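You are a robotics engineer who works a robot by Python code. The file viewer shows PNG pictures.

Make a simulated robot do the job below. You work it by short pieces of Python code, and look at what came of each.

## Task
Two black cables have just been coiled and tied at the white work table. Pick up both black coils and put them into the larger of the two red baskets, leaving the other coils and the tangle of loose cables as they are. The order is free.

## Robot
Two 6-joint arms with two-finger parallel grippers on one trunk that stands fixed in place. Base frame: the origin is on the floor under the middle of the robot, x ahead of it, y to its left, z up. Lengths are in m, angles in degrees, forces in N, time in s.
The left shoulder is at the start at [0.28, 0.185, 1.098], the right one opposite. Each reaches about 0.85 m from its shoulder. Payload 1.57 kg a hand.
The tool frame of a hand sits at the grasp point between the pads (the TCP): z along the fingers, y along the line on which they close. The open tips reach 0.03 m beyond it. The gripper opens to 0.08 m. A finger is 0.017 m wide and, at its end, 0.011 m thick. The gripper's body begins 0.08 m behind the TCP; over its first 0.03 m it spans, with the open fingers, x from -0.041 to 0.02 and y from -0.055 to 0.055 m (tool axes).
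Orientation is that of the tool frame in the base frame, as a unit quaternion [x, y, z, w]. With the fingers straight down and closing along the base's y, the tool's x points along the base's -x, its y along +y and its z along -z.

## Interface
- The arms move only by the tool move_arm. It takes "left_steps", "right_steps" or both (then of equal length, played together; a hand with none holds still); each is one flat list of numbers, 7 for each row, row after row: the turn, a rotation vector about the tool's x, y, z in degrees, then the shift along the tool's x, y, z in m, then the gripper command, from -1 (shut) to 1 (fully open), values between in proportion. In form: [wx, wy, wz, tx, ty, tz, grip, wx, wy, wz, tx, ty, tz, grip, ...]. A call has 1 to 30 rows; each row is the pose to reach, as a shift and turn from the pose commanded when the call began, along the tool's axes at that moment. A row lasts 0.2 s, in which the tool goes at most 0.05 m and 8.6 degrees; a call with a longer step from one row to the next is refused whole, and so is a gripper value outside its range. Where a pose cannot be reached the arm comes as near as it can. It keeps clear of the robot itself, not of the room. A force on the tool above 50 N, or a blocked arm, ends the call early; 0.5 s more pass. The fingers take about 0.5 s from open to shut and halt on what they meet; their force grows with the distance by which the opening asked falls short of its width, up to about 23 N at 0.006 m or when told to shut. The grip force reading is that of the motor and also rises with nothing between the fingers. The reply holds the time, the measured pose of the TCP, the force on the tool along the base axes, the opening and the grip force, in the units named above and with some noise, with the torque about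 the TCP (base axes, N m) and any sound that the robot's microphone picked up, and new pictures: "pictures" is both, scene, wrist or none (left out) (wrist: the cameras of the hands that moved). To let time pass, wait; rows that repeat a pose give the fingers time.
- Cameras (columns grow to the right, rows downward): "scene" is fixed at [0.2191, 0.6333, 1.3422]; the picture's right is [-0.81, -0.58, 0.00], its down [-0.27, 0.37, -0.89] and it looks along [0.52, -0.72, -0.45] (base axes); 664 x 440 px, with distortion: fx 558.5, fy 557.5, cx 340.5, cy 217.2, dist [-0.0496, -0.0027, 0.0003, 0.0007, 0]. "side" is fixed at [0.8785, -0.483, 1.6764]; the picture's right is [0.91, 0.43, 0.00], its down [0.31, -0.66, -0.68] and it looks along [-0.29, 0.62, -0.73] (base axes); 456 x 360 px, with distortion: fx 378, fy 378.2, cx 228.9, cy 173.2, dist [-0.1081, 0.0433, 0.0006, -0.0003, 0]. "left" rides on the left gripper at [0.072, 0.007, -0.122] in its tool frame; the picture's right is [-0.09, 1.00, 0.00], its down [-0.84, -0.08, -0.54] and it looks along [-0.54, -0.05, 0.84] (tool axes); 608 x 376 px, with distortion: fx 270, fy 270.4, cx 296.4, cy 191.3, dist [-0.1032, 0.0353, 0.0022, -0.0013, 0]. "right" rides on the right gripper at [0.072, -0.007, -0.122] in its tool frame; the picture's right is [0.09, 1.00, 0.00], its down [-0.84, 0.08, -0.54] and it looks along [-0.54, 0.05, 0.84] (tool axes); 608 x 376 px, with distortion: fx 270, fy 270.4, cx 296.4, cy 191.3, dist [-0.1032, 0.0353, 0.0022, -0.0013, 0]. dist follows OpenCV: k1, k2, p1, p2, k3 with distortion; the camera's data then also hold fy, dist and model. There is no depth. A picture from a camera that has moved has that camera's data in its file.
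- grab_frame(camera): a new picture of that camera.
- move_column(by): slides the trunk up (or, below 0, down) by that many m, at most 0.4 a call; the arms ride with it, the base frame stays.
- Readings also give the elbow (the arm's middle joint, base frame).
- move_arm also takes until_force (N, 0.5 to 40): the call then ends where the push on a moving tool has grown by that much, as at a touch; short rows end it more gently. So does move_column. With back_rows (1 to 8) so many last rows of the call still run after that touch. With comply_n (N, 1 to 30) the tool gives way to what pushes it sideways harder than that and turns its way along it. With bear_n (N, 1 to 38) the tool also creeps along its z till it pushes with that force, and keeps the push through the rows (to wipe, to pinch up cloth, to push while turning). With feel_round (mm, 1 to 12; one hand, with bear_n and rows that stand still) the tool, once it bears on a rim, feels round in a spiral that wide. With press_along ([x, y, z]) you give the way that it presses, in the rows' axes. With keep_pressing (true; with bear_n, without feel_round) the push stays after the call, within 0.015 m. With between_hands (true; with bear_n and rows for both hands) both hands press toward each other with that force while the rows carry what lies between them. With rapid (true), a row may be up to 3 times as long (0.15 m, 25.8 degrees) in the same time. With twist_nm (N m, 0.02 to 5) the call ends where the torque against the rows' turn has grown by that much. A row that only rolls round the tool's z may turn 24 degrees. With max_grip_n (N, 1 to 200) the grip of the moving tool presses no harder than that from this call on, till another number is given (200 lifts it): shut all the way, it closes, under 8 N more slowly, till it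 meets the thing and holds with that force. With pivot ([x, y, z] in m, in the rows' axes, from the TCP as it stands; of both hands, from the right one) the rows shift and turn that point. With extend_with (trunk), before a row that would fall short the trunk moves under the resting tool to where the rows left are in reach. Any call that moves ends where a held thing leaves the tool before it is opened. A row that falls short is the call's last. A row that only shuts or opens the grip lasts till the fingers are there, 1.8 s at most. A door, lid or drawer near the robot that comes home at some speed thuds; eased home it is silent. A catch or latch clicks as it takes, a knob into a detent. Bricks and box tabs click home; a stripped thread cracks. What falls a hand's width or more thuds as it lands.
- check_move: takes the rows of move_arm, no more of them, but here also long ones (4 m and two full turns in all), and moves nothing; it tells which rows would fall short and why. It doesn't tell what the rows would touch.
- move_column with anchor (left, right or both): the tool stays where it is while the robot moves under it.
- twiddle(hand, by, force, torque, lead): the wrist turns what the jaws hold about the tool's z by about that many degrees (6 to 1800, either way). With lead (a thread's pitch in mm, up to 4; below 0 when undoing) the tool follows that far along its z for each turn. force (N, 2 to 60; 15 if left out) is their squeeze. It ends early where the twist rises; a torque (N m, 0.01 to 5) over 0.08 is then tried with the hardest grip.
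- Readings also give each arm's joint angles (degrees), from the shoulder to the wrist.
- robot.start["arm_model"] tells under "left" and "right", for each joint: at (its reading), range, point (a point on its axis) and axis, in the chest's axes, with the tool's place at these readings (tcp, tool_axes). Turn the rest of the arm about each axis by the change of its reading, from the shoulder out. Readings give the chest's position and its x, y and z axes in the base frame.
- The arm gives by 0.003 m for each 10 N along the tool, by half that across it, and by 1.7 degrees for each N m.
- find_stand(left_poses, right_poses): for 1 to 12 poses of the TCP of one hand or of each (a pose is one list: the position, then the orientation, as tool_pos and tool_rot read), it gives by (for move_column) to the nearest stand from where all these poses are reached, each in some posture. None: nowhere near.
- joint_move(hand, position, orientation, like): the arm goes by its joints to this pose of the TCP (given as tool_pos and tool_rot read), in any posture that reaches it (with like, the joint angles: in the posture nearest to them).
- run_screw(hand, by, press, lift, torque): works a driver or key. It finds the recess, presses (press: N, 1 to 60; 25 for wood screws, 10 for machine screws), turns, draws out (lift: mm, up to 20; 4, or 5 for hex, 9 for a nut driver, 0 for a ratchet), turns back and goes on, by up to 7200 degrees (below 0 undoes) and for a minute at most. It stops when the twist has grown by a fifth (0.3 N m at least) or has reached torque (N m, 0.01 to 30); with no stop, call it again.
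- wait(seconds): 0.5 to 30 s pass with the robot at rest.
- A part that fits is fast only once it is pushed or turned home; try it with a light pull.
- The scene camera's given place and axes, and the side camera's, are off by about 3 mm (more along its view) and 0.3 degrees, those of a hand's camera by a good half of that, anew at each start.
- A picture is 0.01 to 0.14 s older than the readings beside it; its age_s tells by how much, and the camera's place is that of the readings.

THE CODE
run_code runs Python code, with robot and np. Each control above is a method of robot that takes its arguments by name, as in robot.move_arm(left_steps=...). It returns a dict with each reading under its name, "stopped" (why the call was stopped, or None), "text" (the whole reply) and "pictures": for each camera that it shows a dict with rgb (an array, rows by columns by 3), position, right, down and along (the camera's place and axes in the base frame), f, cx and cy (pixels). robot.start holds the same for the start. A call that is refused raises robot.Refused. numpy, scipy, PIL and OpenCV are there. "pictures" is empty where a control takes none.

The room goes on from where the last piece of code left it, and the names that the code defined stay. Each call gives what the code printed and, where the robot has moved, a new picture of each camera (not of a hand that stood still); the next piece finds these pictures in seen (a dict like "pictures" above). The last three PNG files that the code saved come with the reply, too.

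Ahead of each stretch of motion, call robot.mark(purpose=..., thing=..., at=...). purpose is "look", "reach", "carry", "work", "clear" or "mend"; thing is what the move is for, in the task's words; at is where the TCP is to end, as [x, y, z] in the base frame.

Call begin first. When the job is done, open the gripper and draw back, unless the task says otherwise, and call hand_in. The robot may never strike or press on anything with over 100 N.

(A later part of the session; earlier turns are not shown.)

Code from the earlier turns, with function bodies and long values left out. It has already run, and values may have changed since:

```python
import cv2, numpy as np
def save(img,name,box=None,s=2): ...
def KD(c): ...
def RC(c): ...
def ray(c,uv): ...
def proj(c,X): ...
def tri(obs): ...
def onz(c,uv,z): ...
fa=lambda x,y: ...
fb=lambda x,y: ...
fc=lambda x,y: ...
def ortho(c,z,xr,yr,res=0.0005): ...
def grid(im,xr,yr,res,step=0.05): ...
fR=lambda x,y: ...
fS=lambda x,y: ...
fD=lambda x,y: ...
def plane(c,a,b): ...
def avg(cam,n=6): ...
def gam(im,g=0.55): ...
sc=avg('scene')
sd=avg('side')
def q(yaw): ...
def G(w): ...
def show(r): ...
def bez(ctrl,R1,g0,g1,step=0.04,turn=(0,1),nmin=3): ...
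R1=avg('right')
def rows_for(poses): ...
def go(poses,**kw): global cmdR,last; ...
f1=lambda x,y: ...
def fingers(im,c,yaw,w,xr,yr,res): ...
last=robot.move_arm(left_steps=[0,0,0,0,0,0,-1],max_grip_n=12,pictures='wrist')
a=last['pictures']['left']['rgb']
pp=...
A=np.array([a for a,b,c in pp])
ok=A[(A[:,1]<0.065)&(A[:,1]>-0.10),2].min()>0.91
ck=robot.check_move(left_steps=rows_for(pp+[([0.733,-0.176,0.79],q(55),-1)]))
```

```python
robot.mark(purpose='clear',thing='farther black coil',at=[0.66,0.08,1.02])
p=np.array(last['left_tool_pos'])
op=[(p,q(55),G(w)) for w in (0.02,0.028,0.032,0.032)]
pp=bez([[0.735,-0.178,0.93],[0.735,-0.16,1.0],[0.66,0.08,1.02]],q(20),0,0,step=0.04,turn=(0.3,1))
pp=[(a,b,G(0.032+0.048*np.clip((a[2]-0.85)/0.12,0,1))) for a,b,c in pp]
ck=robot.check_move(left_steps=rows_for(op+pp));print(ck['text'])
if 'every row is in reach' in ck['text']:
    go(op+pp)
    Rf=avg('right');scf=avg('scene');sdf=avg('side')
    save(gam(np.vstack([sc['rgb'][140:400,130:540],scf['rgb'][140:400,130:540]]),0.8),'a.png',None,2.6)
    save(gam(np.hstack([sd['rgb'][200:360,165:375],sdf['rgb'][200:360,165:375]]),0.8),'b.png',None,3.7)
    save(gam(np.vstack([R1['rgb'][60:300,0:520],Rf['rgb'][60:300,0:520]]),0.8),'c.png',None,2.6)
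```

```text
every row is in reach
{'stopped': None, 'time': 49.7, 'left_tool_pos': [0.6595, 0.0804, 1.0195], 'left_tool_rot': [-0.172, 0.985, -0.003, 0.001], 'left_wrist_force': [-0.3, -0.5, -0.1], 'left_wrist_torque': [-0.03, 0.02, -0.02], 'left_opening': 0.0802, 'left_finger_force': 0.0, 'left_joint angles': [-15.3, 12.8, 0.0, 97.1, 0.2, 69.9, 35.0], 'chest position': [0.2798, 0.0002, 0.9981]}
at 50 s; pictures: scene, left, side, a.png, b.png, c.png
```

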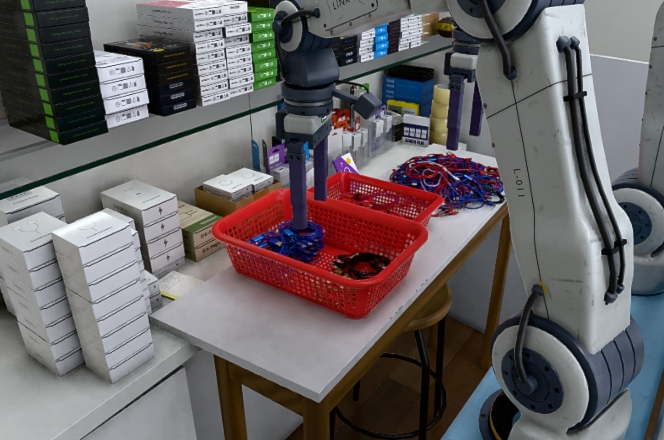

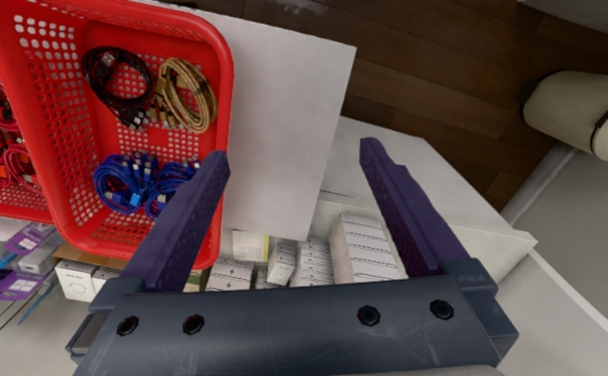

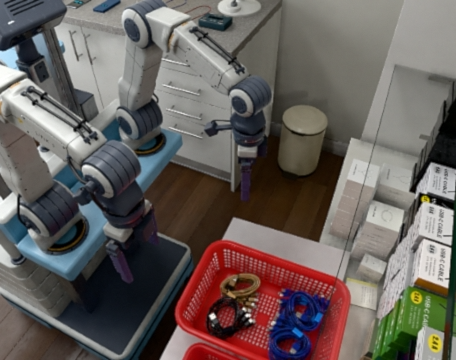

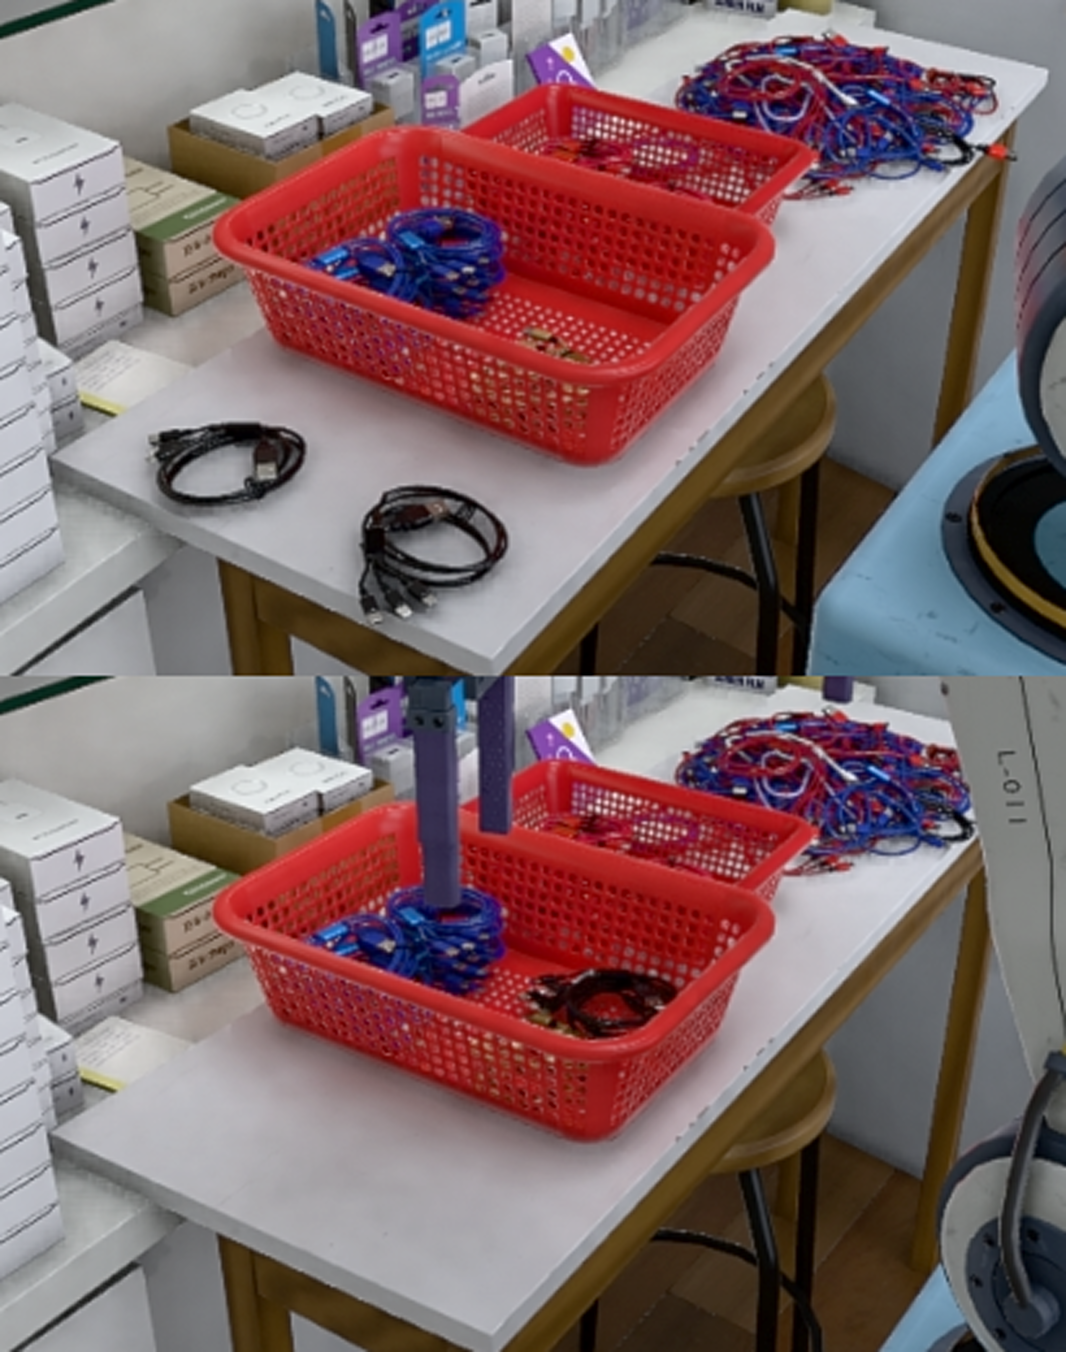

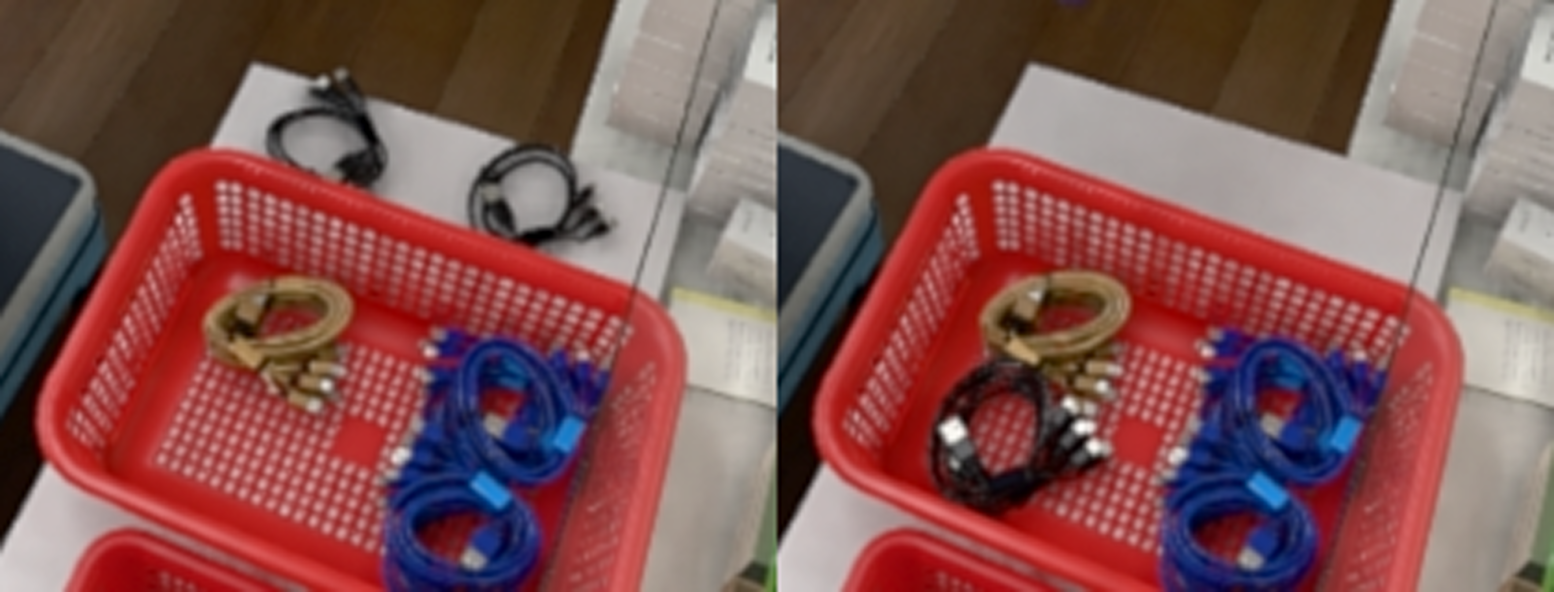

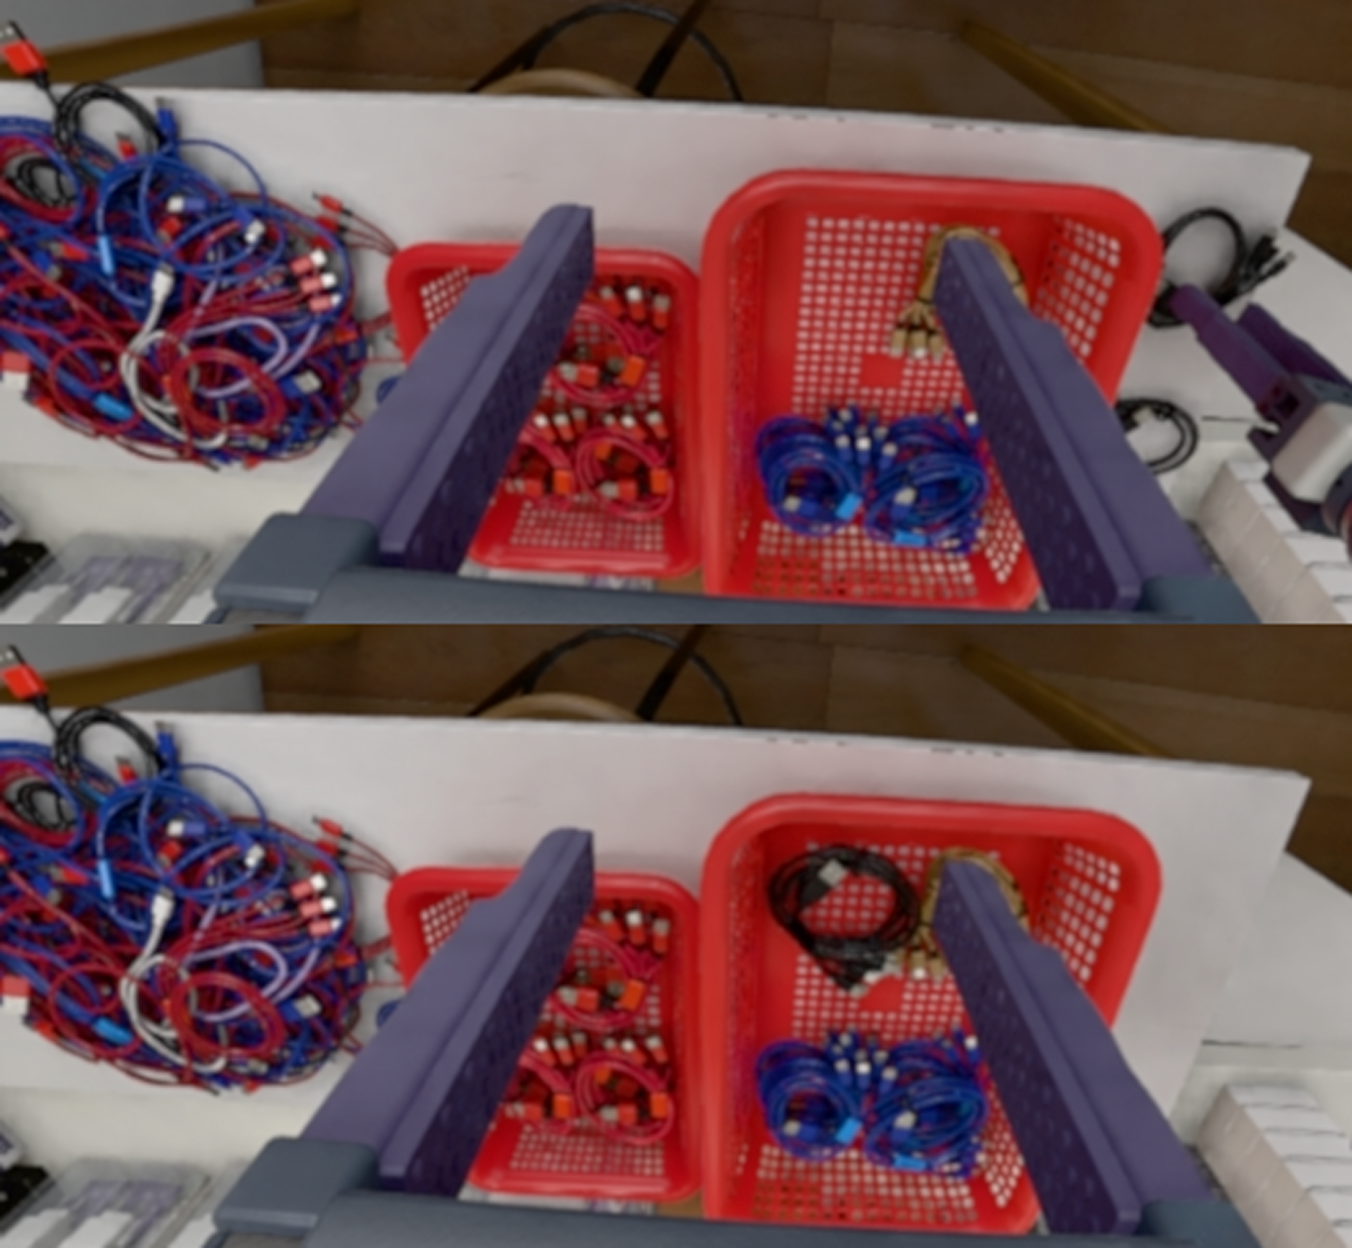

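Request:
hand_in()

```text
Handed in.
```

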